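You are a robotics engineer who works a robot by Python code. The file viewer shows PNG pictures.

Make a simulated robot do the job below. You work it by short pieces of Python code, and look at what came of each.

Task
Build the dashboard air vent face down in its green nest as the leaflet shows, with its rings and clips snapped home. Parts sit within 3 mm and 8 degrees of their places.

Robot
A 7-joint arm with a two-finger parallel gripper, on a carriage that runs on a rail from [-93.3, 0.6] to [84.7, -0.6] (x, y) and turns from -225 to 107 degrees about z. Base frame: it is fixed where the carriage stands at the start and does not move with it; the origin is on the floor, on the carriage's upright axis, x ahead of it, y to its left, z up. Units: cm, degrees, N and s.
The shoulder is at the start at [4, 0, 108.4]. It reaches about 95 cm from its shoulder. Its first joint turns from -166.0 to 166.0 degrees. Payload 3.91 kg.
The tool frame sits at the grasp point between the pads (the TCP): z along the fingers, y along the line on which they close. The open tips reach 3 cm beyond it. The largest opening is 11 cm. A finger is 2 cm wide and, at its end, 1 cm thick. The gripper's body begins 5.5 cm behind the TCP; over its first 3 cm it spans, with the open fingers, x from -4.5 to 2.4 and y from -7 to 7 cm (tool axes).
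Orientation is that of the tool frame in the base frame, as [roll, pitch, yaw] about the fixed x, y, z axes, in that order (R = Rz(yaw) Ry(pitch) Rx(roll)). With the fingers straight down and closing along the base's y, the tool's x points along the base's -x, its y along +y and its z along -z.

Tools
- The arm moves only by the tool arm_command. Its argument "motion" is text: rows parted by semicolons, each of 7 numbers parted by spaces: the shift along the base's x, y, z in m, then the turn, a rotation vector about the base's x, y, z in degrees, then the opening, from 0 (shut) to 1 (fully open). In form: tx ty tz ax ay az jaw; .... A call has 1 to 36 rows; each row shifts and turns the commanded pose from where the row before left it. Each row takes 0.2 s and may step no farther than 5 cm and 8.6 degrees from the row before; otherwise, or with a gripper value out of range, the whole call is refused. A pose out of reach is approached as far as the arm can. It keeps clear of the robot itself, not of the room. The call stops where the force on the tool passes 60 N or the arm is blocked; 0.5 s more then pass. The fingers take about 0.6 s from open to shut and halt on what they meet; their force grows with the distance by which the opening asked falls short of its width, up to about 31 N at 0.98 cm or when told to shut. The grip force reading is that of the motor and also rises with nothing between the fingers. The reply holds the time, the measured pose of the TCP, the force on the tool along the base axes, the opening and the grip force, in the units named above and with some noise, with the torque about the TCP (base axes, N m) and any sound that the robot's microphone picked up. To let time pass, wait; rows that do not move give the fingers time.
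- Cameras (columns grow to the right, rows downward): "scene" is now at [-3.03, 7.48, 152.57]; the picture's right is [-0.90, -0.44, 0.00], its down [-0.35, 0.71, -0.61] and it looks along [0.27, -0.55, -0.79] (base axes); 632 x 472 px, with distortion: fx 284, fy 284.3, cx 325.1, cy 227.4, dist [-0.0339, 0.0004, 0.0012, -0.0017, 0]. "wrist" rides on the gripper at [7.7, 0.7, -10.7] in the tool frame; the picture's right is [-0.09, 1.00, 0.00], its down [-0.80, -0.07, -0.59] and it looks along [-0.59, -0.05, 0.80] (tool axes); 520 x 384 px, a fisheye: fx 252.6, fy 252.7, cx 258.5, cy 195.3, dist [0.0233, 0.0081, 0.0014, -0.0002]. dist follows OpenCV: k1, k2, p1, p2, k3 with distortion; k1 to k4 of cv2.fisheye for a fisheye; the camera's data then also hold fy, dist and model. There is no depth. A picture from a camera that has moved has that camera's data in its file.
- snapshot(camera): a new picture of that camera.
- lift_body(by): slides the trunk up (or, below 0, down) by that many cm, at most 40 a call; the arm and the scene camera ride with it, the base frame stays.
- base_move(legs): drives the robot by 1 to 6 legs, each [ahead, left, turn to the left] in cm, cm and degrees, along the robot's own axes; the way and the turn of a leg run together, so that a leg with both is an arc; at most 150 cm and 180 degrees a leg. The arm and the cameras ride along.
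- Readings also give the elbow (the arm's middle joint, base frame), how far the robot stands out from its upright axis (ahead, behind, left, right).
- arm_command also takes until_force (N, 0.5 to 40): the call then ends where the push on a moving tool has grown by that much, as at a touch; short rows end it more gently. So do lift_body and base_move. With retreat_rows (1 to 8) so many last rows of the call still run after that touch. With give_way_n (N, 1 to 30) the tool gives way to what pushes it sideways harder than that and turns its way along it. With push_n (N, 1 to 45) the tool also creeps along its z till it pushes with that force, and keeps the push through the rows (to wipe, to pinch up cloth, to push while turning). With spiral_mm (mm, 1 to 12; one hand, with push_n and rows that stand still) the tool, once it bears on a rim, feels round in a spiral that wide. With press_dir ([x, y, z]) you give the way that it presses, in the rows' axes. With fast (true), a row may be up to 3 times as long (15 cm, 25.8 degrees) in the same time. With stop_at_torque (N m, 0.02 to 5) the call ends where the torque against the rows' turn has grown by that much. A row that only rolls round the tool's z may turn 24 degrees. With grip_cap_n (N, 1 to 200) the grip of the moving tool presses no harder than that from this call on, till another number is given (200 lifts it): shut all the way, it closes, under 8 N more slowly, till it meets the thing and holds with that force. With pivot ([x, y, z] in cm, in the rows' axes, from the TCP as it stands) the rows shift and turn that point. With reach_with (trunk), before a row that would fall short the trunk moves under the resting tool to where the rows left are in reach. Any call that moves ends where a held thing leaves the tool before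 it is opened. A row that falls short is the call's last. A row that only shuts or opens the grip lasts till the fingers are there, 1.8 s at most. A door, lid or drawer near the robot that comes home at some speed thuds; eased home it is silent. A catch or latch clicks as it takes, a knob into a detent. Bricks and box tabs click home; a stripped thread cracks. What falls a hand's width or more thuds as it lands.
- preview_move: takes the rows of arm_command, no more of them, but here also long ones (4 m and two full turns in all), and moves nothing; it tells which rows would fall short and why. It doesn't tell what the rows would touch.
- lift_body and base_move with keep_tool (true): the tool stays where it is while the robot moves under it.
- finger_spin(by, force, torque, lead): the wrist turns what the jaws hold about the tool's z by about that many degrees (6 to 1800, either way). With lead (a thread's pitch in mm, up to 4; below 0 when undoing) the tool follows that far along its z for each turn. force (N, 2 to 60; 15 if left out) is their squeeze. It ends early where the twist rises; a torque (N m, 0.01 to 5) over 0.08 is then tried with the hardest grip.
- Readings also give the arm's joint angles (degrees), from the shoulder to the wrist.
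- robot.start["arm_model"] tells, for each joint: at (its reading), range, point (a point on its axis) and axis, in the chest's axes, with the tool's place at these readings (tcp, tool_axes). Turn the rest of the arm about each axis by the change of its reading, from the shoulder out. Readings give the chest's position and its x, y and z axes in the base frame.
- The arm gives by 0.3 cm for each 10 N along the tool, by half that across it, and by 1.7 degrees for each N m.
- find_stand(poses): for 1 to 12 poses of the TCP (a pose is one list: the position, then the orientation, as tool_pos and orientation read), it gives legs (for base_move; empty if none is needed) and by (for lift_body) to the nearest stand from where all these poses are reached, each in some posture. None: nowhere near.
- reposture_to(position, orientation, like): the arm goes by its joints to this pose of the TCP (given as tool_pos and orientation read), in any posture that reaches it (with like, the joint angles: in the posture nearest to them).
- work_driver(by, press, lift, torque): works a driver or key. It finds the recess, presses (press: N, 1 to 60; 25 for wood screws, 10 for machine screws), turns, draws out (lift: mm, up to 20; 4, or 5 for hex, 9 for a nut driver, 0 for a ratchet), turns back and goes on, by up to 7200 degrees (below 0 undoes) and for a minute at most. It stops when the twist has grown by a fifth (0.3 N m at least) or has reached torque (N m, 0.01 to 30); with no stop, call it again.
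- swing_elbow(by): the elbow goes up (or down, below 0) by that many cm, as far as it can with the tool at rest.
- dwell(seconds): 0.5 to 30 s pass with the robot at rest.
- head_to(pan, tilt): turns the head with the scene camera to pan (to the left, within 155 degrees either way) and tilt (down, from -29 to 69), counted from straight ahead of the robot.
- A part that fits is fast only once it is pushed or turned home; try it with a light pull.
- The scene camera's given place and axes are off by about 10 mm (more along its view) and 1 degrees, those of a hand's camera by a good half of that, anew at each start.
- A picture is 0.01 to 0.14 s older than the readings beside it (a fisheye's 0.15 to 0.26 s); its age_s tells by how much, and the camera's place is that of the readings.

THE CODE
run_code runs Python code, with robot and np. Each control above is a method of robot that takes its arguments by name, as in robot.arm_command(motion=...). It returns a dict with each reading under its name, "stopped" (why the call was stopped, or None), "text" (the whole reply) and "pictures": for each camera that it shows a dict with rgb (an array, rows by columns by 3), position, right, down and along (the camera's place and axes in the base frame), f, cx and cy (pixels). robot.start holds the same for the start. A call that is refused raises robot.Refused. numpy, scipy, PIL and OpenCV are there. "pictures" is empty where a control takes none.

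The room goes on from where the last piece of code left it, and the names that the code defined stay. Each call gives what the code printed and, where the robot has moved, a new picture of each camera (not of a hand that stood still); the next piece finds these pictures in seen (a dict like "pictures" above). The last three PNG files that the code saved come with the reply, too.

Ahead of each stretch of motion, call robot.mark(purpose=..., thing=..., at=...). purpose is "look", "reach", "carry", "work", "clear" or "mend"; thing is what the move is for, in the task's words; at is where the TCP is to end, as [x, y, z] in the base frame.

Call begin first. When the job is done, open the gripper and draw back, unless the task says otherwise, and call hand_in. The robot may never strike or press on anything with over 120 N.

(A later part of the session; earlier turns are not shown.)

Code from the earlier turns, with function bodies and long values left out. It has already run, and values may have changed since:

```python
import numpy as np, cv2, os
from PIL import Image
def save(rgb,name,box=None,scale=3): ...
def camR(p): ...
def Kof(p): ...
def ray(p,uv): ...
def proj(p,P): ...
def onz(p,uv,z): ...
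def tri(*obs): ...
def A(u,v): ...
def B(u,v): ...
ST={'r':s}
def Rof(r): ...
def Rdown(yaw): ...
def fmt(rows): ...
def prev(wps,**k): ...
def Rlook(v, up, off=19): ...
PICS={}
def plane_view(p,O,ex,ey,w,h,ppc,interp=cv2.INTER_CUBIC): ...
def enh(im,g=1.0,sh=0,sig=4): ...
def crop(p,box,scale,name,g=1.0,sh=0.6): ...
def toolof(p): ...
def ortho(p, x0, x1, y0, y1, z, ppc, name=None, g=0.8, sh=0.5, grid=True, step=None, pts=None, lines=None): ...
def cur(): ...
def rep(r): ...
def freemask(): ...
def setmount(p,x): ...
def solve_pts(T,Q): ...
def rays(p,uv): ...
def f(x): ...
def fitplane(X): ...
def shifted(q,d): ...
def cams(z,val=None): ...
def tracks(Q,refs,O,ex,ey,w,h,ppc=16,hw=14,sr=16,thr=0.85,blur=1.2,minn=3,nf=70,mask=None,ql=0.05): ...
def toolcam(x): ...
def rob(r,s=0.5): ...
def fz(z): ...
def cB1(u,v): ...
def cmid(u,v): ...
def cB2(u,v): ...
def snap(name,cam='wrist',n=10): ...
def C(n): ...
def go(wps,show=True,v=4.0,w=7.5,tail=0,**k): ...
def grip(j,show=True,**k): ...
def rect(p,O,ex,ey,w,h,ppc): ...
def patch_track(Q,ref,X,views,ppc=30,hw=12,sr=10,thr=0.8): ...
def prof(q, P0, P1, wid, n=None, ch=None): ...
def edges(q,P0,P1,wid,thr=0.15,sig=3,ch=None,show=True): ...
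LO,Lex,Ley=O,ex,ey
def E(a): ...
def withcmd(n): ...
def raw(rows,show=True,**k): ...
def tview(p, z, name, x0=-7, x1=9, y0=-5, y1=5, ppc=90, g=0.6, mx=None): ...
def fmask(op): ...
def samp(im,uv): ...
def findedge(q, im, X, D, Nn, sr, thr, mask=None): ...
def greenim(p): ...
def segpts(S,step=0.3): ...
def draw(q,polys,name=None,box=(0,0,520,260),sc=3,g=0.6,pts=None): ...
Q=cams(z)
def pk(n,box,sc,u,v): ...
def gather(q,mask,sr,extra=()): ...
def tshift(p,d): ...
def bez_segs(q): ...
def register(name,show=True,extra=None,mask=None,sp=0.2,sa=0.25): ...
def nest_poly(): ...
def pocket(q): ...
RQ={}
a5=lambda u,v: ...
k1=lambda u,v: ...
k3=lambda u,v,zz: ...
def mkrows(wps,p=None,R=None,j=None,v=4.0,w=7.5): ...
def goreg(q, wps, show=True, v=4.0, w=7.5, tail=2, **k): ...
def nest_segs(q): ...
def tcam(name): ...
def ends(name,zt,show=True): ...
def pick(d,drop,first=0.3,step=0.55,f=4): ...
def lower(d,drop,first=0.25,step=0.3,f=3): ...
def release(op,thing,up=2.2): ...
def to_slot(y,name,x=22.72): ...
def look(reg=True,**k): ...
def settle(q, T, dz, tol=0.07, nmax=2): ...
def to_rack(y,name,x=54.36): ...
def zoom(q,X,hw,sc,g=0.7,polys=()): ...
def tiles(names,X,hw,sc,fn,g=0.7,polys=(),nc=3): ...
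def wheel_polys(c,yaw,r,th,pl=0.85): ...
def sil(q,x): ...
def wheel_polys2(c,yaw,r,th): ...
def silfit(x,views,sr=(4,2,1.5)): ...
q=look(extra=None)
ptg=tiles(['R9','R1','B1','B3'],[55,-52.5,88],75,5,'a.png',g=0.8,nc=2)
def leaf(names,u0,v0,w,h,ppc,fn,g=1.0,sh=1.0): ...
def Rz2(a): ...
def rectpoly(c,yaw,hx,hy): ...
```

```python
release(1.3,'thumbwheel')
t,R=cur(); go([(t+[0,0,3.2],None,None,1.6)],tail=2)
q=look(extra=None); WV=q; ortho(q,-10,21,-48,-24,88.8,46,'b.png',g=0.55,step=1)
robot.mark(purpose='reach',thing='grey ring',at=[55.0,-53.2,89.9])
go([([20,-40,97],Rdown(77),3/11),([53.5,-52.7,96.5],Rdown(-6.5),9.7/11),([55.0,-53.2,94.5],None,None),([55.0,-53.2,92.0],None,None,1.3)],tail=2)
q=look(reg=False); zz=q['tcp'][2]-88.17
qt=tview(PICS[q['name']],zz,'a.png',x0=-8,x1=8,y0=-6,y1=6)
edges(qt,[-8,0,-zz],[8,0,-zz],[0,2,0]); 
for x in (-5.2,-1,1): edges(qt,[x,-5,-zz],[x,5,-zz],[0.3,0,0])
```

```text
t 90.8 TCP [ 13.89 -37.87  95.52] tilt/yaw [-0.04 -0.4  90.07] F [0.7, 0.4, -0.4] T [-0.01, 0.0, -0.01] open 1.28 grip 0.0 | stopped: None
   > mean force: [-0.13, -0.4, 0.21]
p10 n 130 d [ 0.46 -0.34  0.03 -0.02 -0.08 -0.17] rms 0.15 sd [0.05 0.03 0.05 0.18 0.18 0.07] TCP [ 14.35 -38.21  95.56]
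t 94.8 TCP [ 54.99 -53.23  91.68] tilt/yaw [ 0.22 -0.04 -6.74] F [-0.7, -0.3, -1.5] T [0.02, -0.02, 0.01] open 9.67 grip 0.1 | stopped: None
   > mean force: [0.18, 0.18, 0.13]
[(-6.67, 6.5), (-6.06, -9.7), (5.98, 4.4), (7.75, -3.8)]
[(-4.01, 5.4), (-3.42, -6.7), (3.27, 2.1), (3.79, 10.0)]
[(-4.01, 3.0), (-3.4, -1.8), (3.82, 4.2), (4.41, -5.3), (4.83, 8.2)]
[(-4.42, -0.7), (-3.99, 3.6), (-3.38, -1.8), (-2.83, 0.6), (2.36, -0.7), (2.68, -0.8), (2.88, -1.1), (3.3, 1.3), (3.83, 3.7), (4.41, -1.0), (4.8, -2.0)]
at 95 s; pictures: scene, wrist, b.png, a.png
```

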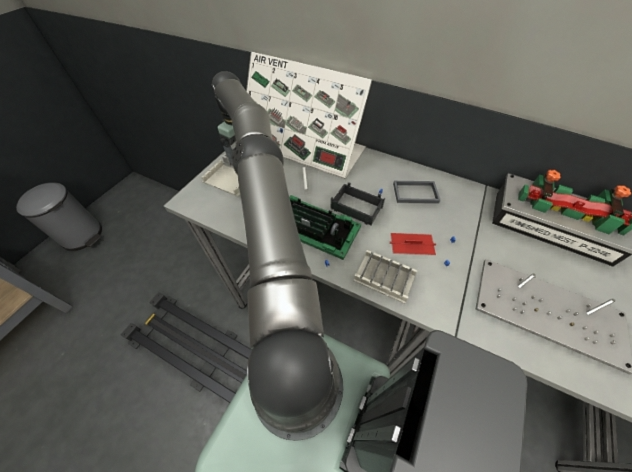

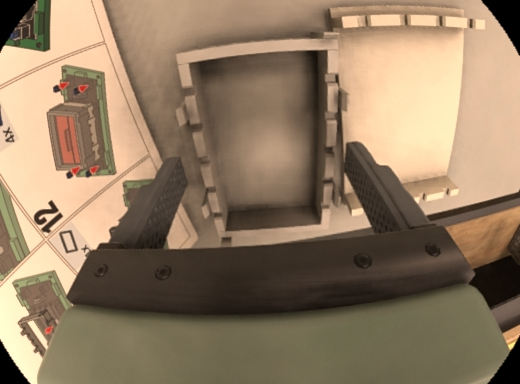

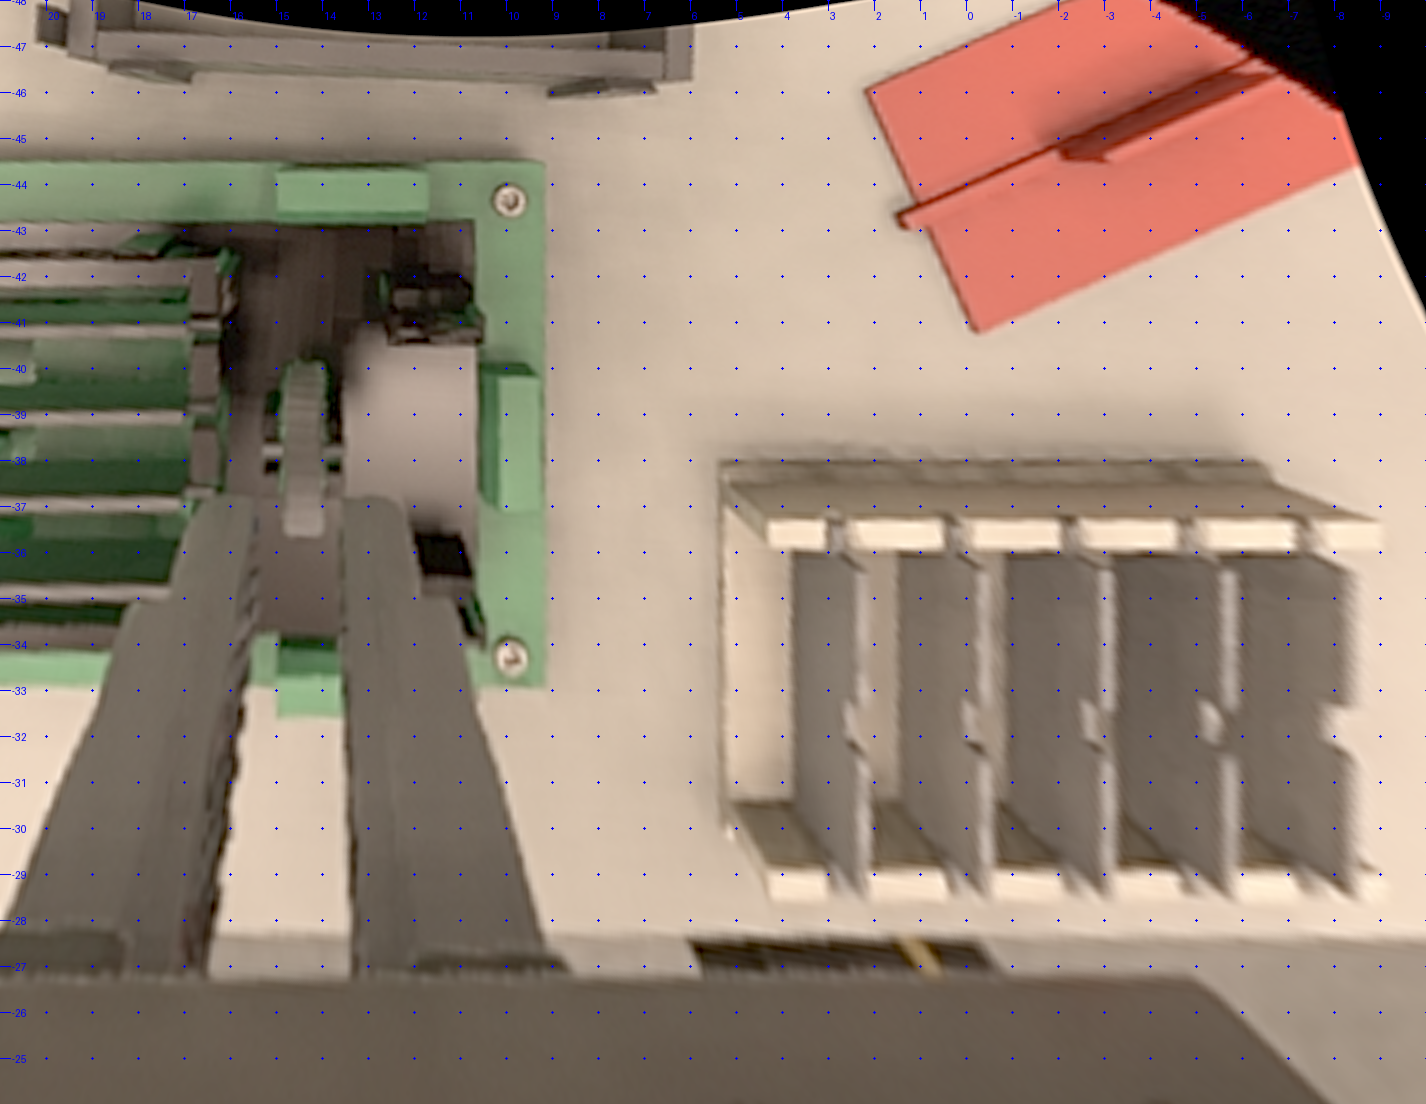

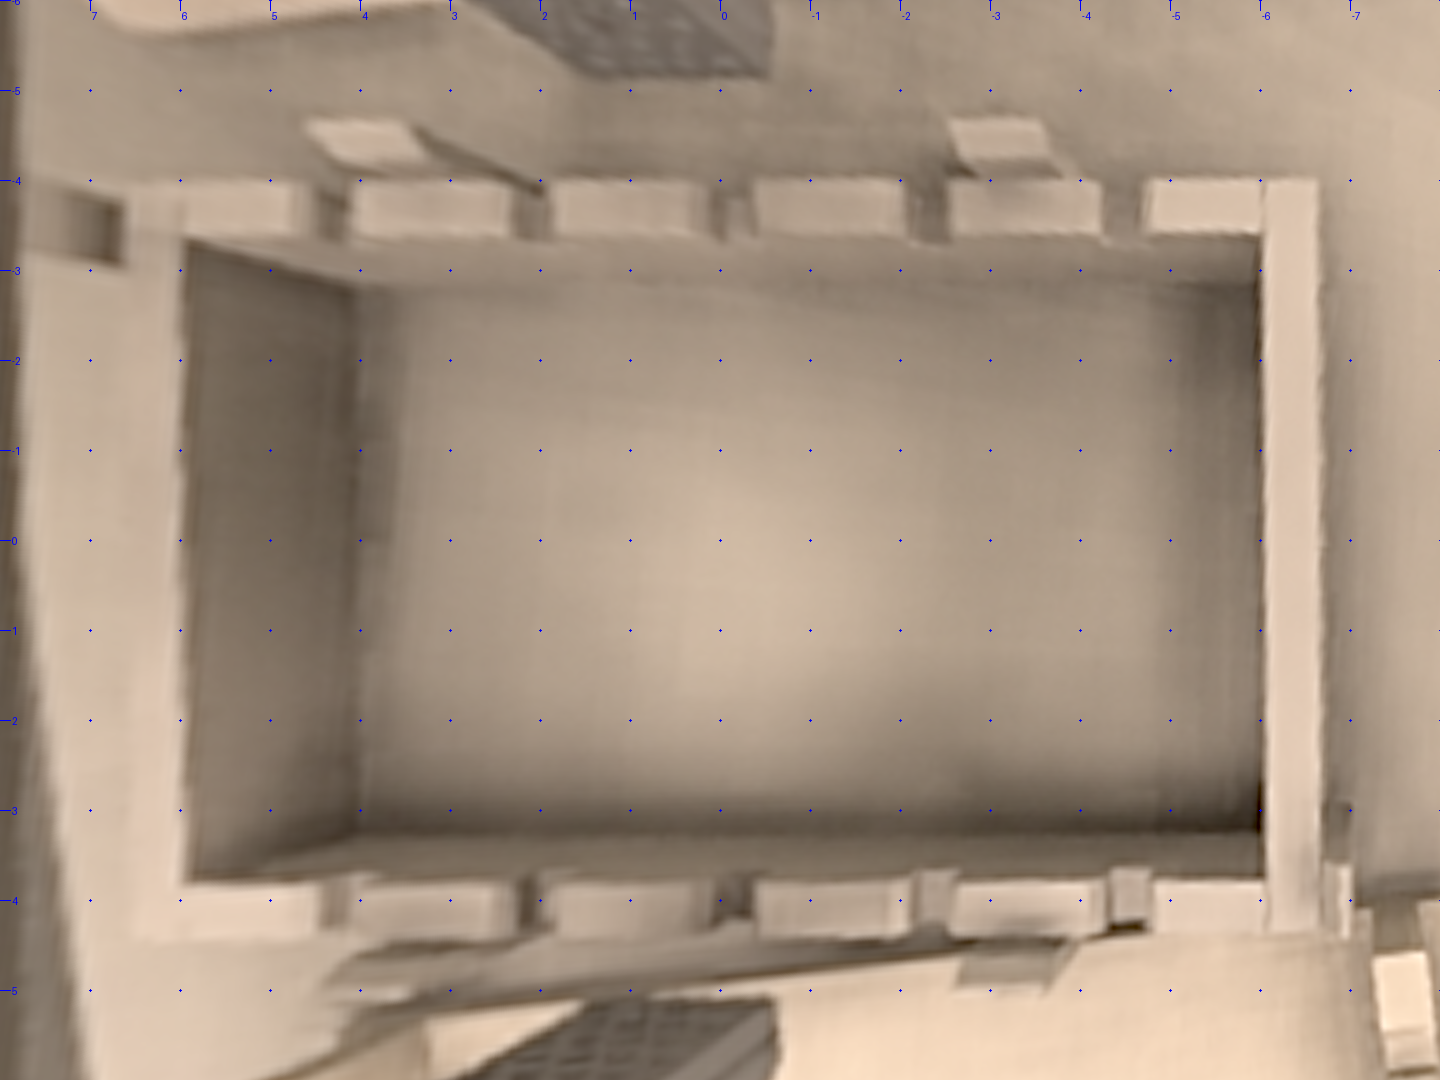

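```python
r=pick([-0.02,0.2,0.2],1.9,step=0.8)
if r and 8.1<r['opening']<8.6:
    q=look(reg=False); G1=q
    qt=tview(PICS[q['name']],1.6,'b.png',x0=-8,x1=8,y0=-6,y1=6); zz=1.6
    edges(qt,[-8,0,-zz],[8,0,-zz],[0,2,0])
    for x in (-5.2,-1): edges(qt,[x,-5,-zz],[x,5,-zz],[0.3,0,0])
    robot.mark(purpose='carry',thing='grey ring',at=[22.56,-38.15,93.05])
    t,R=cur()
    go([(t+[0,0,2],None,None,2),(t+[-1,1,6],None,None),([25,-38.3,97],Rdown(0),None),([22.5,-38.1,96.3],None,None),([22.5,-38.1,95.0],None,None,0.7)],tail=2)
    q=look(); draw(q,nest_poly(),'c.png',pts=q['uv'])
    ortho(q,13,31,-45,-31,89.05,80,'a.png',g=0.55,step=1)
```

```text
t 96.0 TCP [ 54.9  -53.21  89.85] tilt/yaw [ 0.15 -0.19 -6.63] F [0.7, 0.6, 0.4] T [0.04, -0.04, 0.01] open 9.67 grip 0.0 | stopped: None
t 97.0 TCP [ 54.9  -53.21  89.84] tilt/yaw [ 0.17 -0.19 -6.63] F [0.0, 0.3, 0.3] T [0.06, -0.07, 0.01] open 8.37 grip 31.1 | stopped: None
   > mean force: [0.09, 0.33, 0.39]
[(-6.62, 6.0), (-6.03, -10.5)]
[(-4.21, 5.3), (-3.62, -6.4), (3.0, 2.3), (3.55, 10.8)]
[(-4.2, 4.4), (-3.6, -1.7), (2.63, -0.9), (2.77, -1.1), (3.04, 1.2), (3.56, 4.6), (4.15, -5.0), (4.3, 0.9), (4.93, 2.3)]
t 100.4 TCP [ 22.56 -37.77  95.22] tilt/yaw [-0.18  0.07  0.36] F [0.7, 0.0, -0.9] T [0.03, 0.02, -0.02] open 8.37 grip 30.9 | stopped: None
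   > mean force: [0.17, 0.08, -1.22]
p13 n 16 d [ 0.14 -0.07  0.19 -0.03 -0.01  0.02] rms 0.13 sd [0.07 0.06 0.1  0.24 0.24 0.24] TCP [ 22.7  -37.84  95.42]
at 100 s; pictures: scene, wrist, b.png, c.png, a.png
```

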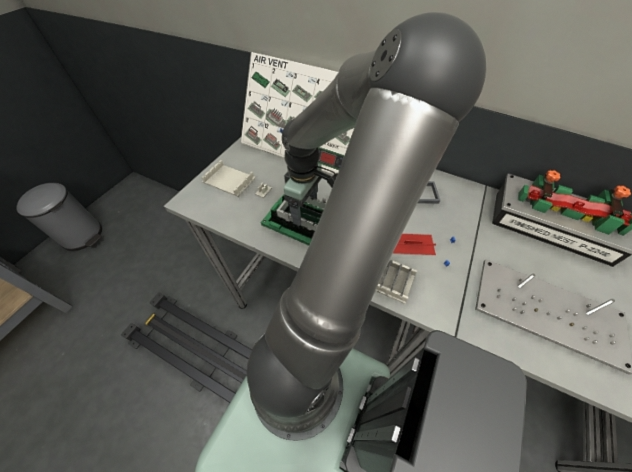

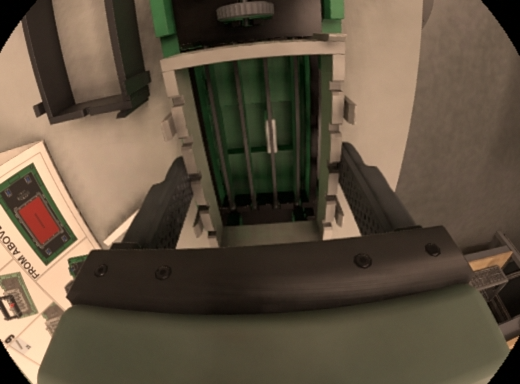

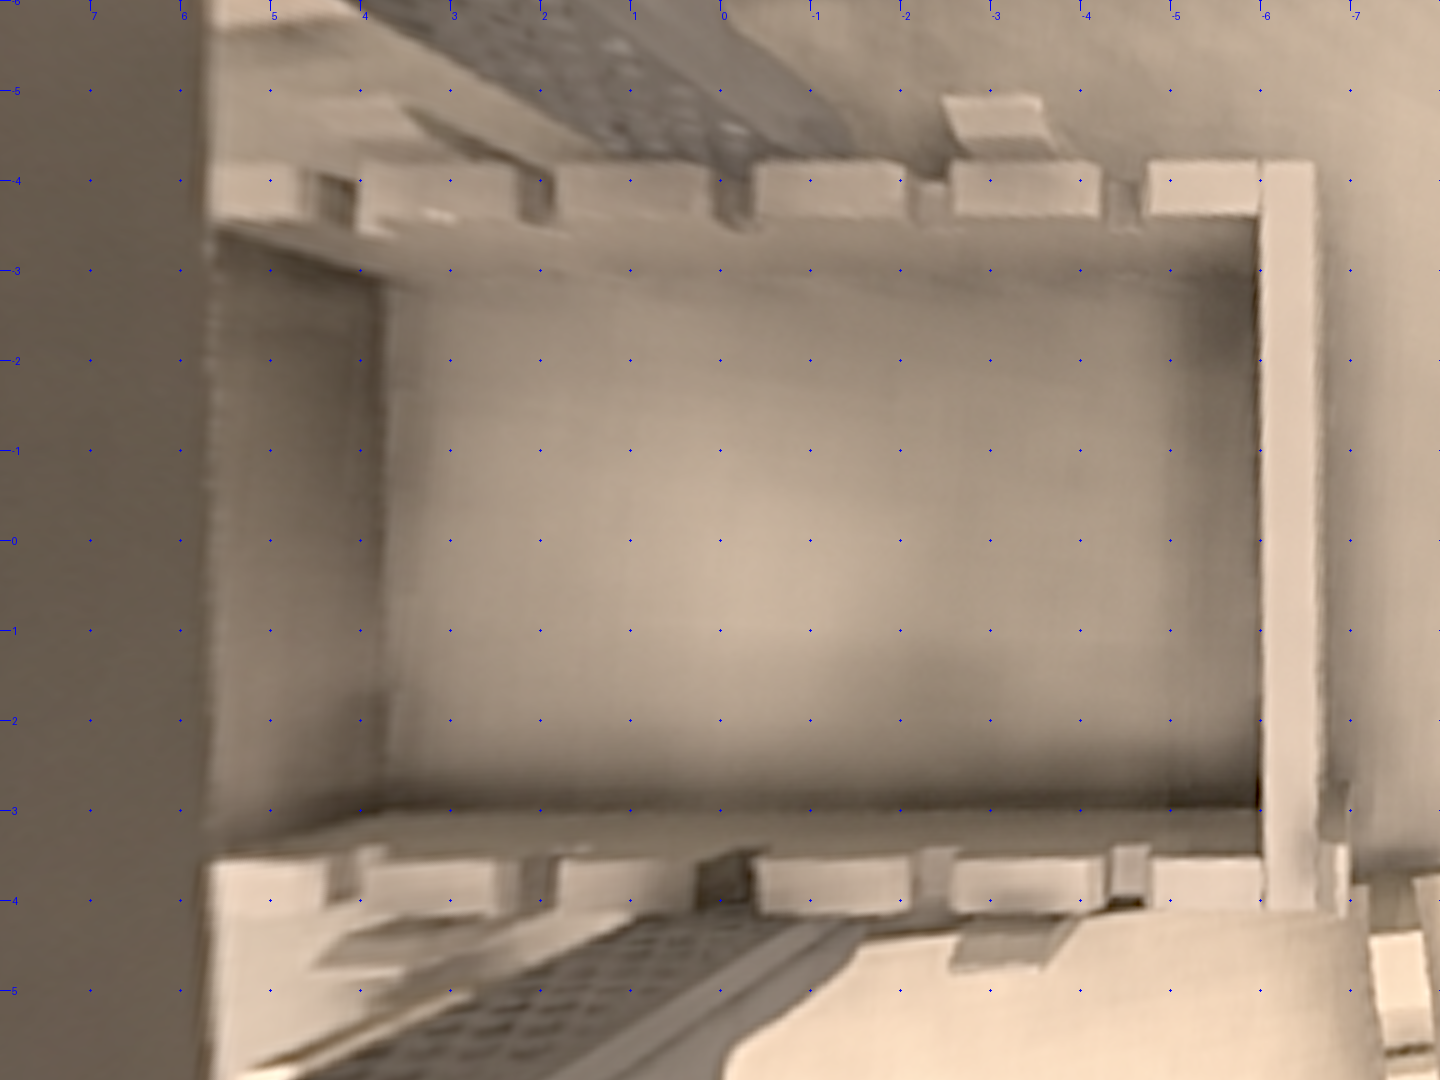

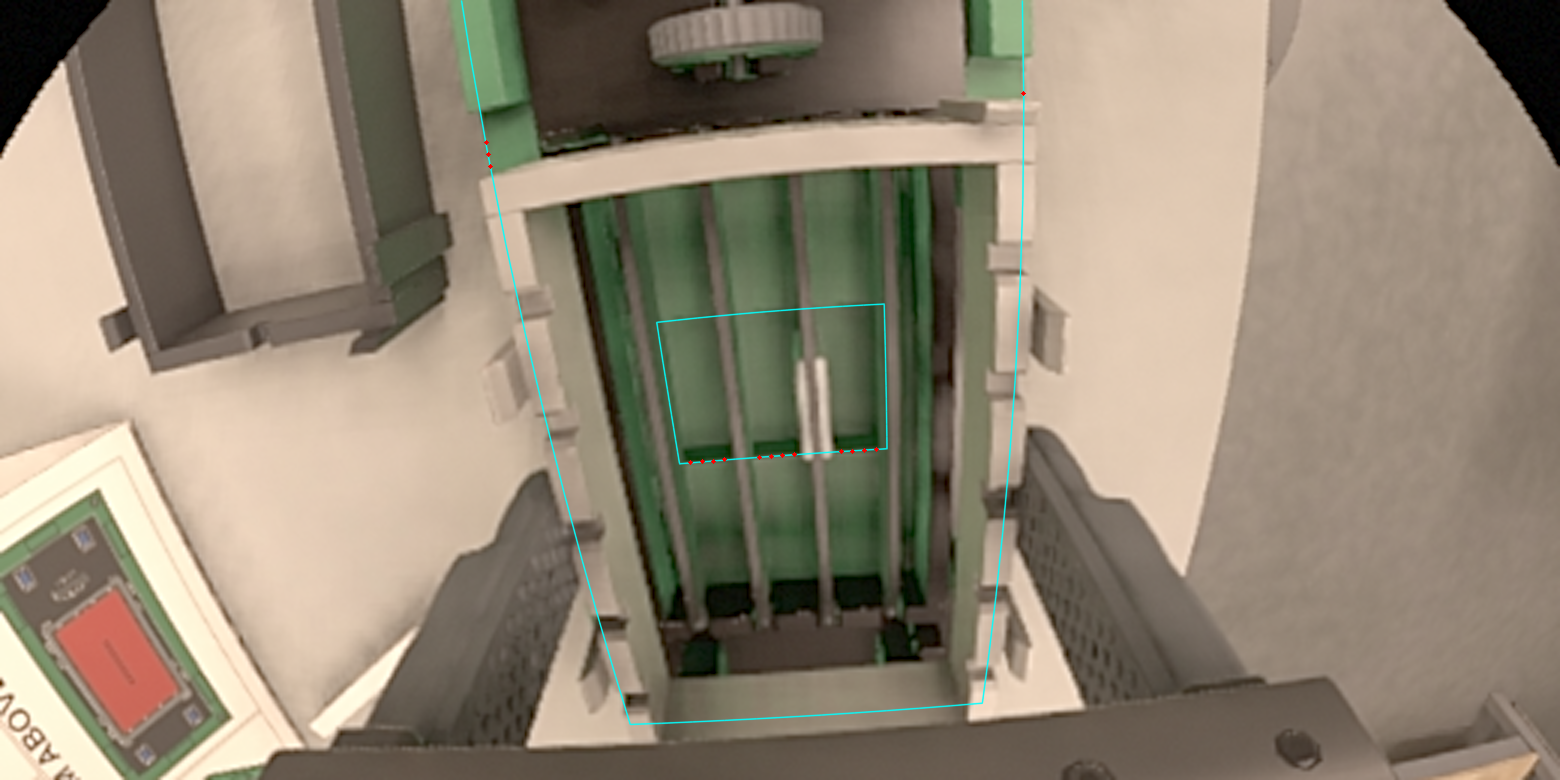

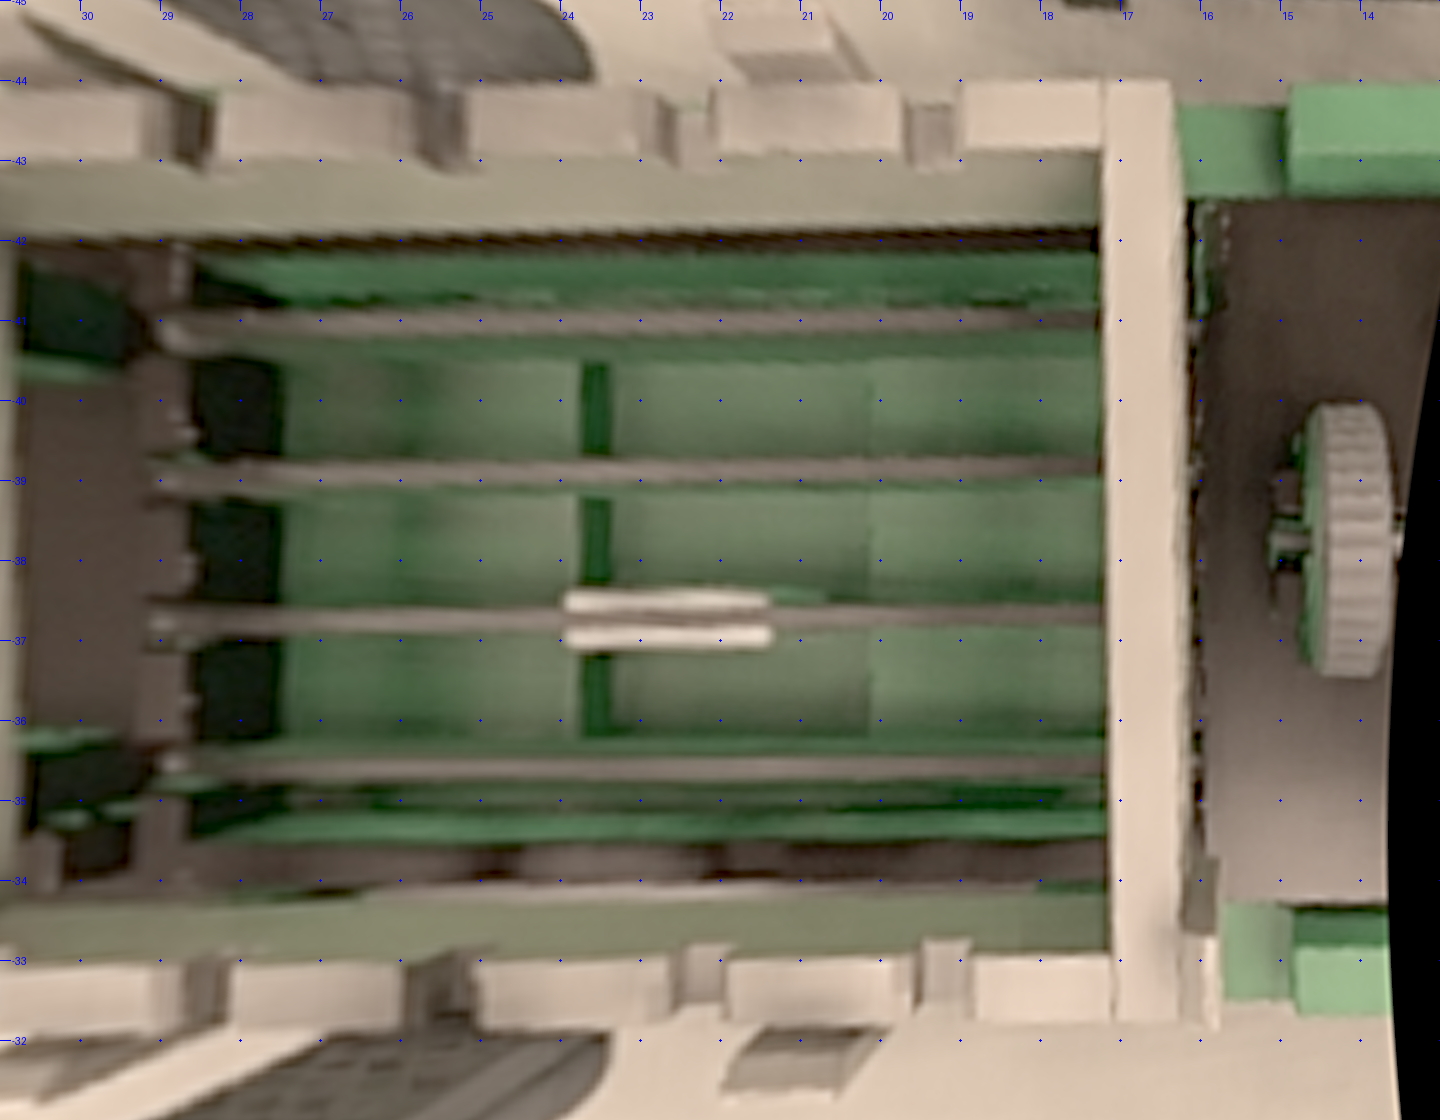

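```python
q=RQ['N5']
edges(q,[13.9,-45,88.35],[13.9,-42.5,88.35],[0.3,0,0]); edges(q,[14.55,-34,88.35],[14.55,-31,88.35],[0.1,0,0])
r=raw([[-0.11,-0.28,-0.2,0,0,-0.2]]+[[0,0,-0.37]]*6+[[0,0,0]]*2,until_force=5,retreat_rows=2)
q=look(); ortho(q,13,31,-45,-31,89.05,80,'a.png',g=0.55,step=1)
```

```text
[(-44.18, 0.9), (-43.3, -2.2), (-42.93, -1.7), (-42.72, -1.1)]
[(-33.5, -6.6), (-33.34, 1.9), (-32.95, 5.1), (-32.08, 2.1)]
t 102.7 TCP [ 22.53 -38.21  93.41] tilt/yaw [-0.15  0.45 -0.17] F [0.4, -0.2, -0.9] T [0.05, -0.01, 0.0] open 8.37 grip 30.8 | stopped: None
   > mean force: [0.13, -0.02, -0.37]
   > a touch in row 8; it went on from row 9
p14 n 51 d [ 0.15  0.02  0.01  0.   -0.04 -0.09] rms 0.19 sd [0.05 0.04 0.04 0.24 0.23 0.18] TCP [ 22.69 -38.19  93.42]
at 103 s; pictures: scene, wrist, a.png
```

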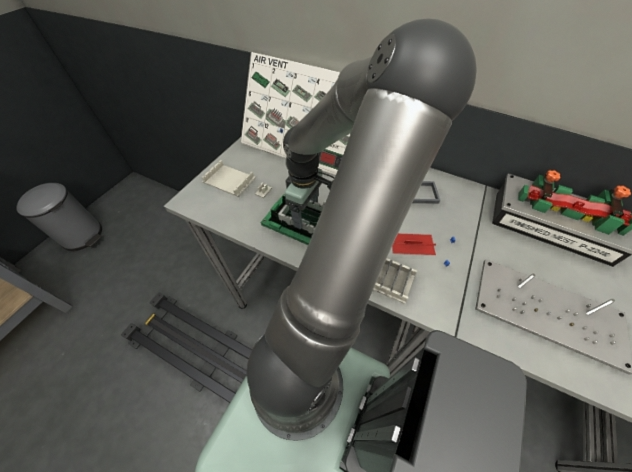

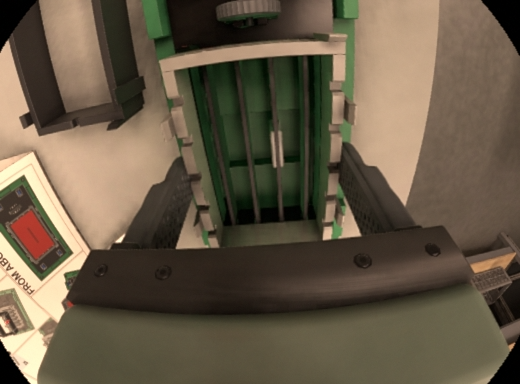

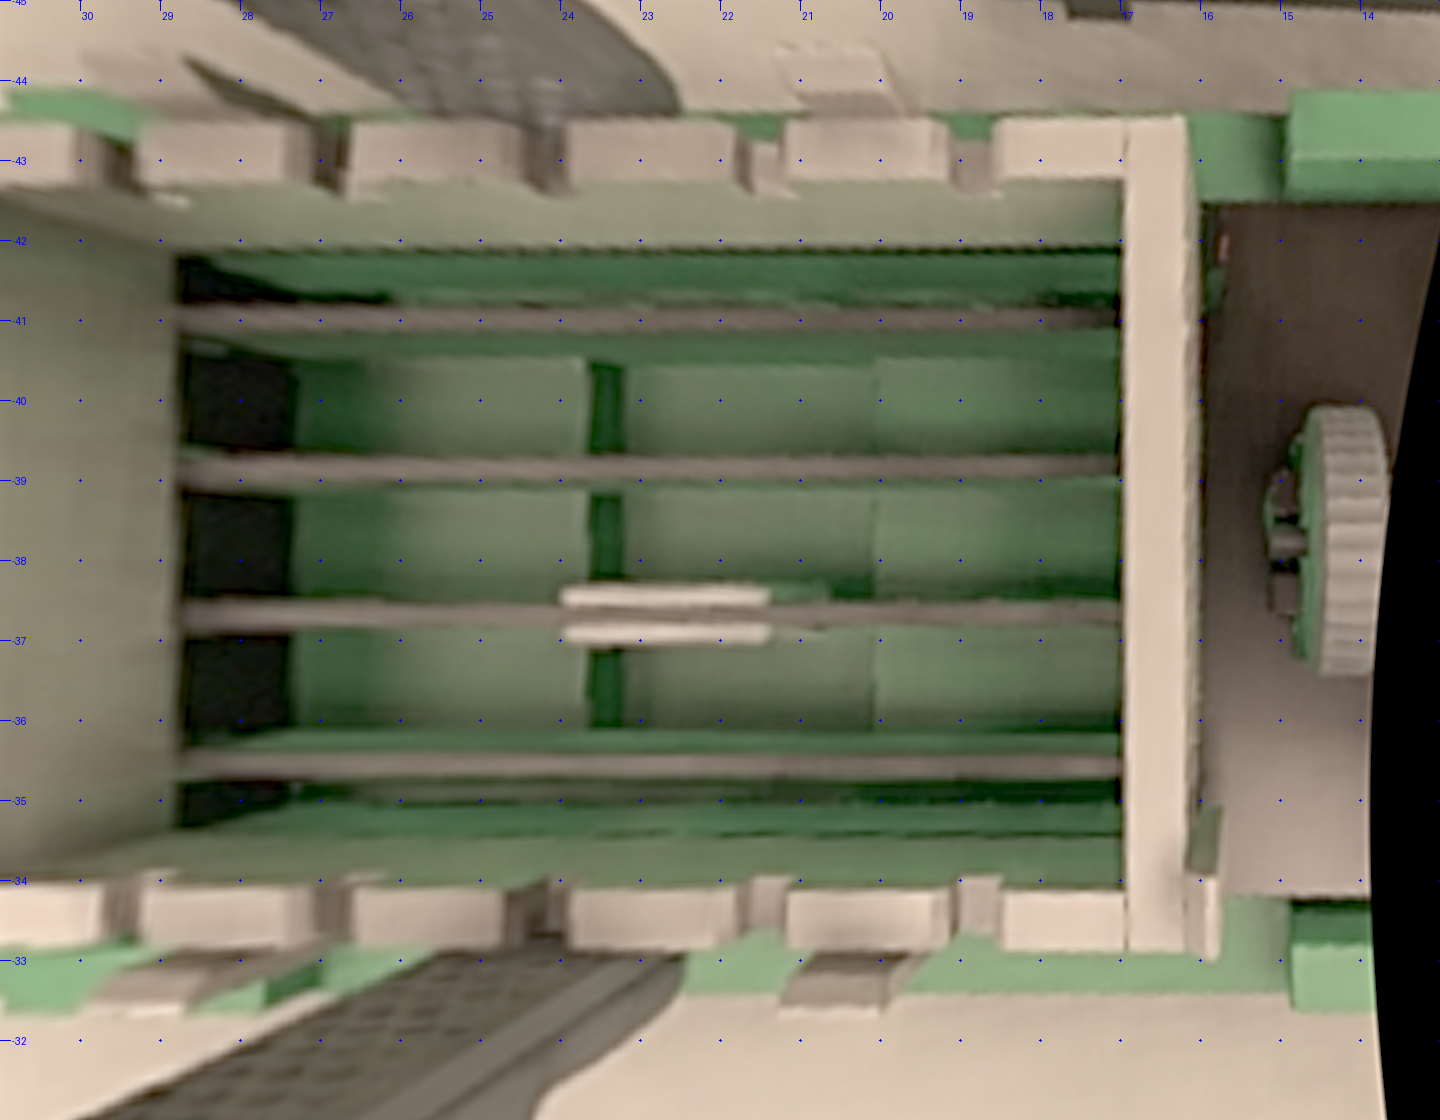

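```python
robot.mark(purpose='work',thing='grey ring',at=[22.56,-38.15,93.0])
r=raw([[0,0,0]]*5,push_n=22)
print(r['text'])
q=look(); ortho(q,13,31,-45,-31,89.05,80,'a.png',g=0.55,step=1)
```

```text
t 103.9 TCP [ 22.58 -38.06  93.31] tilt/yaw [ 0.1   0.21 -0.11] F [-3.2, 0.7, 19.9] T [0.2, -0.09, 0.03] open 8.37 grip 30.8 | stopped: None
   > mean force: [-2.29, 0.71, 16.49]
   > heard: snap
time_s: 103.9
tool_pos: [22.68, -37.91, 93.15]
orientation: [179.9, -0.2, 179.8]
contact_force: [-3.2, 0.7, 19.9]
mean force: [-2.29, 0.71, 16.49]
torque: [0.2, -0.09, 0.03]
opening: 8.37
grip_force: 30.8
joint angles: [105.6, 35.2, 51.2, 121.4, -41.4, 43.0, -27.1]
elbow: [0.64, -23.76, 137.94]
joints allow a turn about the tool's z of: [290.0, -170.0]
trunk travel left (down, up): [-52.9, 6.1]
robot x, y, heading: [-0.07, 0.18, 0.0]
stands out: [105.7, 114.4, 22.1, 43.7]
chest position: [-0.03, 0.05, 108.41]
chest axes: [[1.0, 0.0, 0.0005], [0.0, 1.0, -0.0007], [-0.0005, 0.0007, 1.0]]
head pan, tilt: [-63.7, 52.4]
heard: snap
p15 n 53 d [ 0.05 -0.15 -0.06 -0.04 -0.03 -0.12] rms 0.15 sd [0.05 0.04 0.03 0.24 0.23 0.18] TCP [ 22.63 -38.2   93.25]
at 104 s; pictures: scene, wrist, a.png
```

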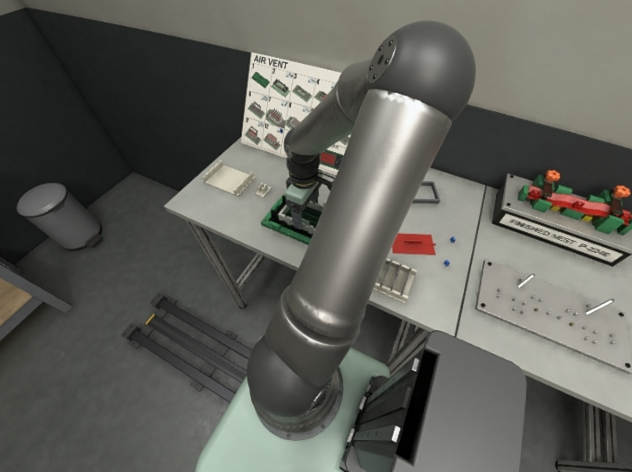

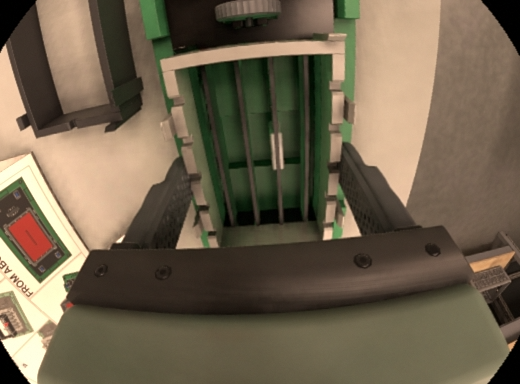

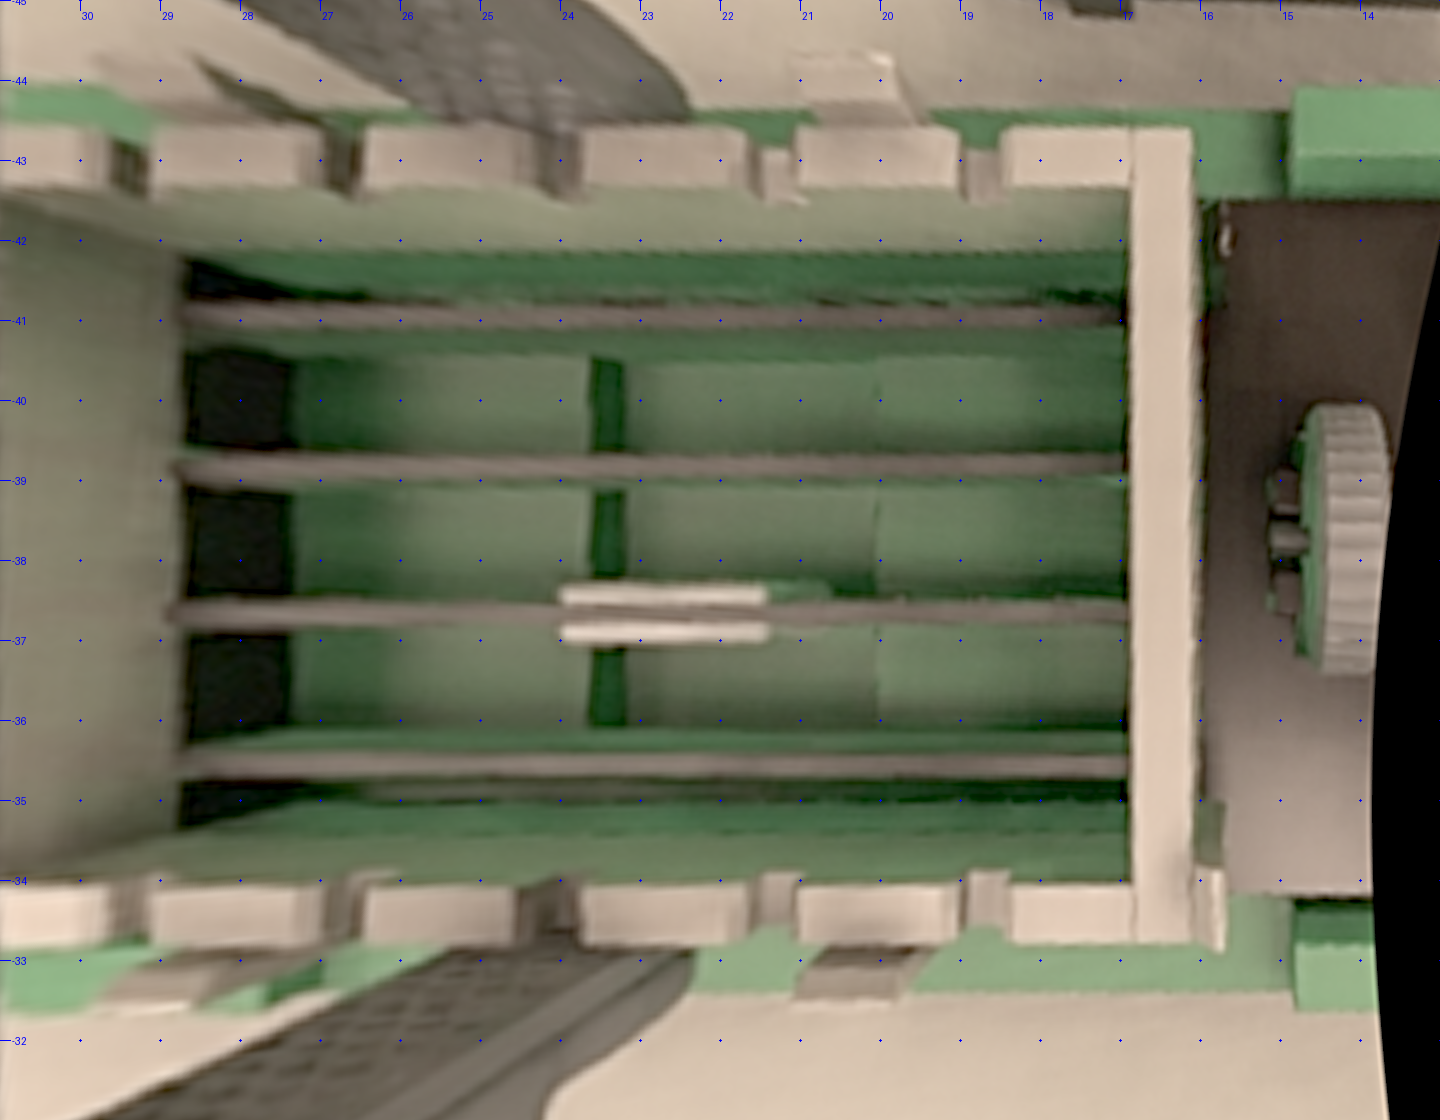

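```python
qa=ST['q']
r=raw([[0,0,0.3]]*3+[[0,0,0]]*3)
qb=look()
def shift(qa,qb,box):
    x0,y0,x1,y1=box; a=qa['fl'].mean(2)[y0:y1,x0:x1].astype(np.float32); b=qb['fl'].mean(2)[y0:y1,x0:x1].astype(np.float32)
    w=np.eye(2,3,dtype=np.float32); cv2.findTransformECC(a,b,w,cv2.MOTION_TRANSLATION); return w[:,2]
print('knob',shift(qa,qb,(268,125,290,172)),'wheel',shift(qa,qb,(212,0,285,30)),'nest stop',shift(qa,qb,(330,0,370,32)))
```

```text
t 105.2 TCP [ 22.55 -38.15  93.26] tilt/yaw [-0.18  0.53 -0.13] F [0.0, 0.6, -2.4] T [0.04, -0.01, 0.02] open 8.36 grip 31.4 | stopped: None
   > mean force: [-0.14, 0.24, -2.4]
p16 n 53 d [ 0.12 -0.02  0.08 -0.01 -0.04 -0.1 ] rms 0.20 sd [0.05 0.04 0.03 0.24 0.23 0.18] TCP [ 22.67 -38.17  93.35]
knob [-0.02 -0.05] wheel [-0.01  0.04] nest stop [-0.23  0.13]
at 105 s; pictures: scene, wrist
```

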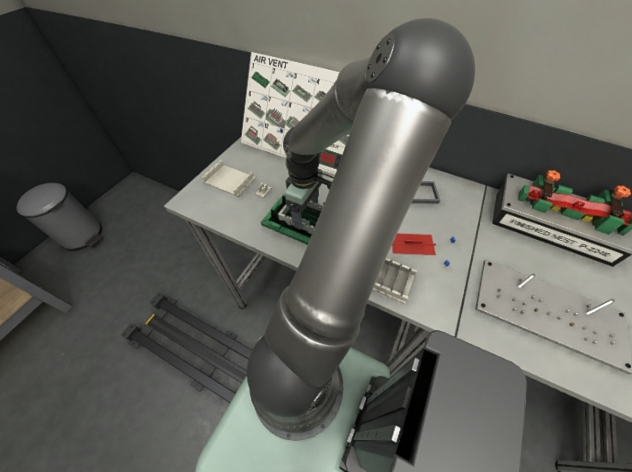

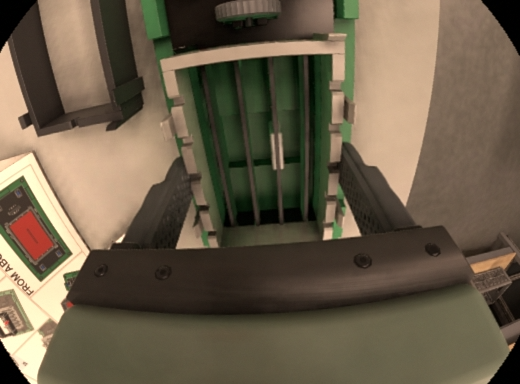

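```python
r=raw([[0,0,-0.17]],show=False)
ptv=tiles(['p8','p9','p10'],[-1.5,-33,88],70,6,'a.png',g=0.8,nc=2)
for P_,yw in (([3.0,-33,91.5],90),([-6.5,-33,91.5],90),([13,-50.5,91],0),([-5,-43,90],-25),([-0.5,-63,90],-25),([-15,-50,90],0),([-15,-41,90],90),([13.5,-27,90],45)):
    print(P_,yw,end=' '); prev([(np.array(P_)+[0,0,5],Rdown(yw),0.2),(P_,None,None)])
```

```text
[3.0, -33, 91.5] 90 every row is in reach
[-6.5, -33, 91.5] 90 every row is in reach
[13, -50.5, 91] 0 every row is in reach
[-5, -43, 90] -25 every row is in reach
[-0.5, -63, 90] -25 every row is in reach
[-15, -50, 90] 0 every row is in reach
[-15, -41, 90] 90 would fall short: row 12, 13 (row 12: the arm would meet the robot's body; short by 0.6 cm and 1.0 degrees; another posture of the arm reaches the last pose; with reach_with the robot looks for a place from which the rows are in reach)
[13.5, -27, 90] 45 every row is in reach
at 106 s; pictures: scene, wrist, a.png
```

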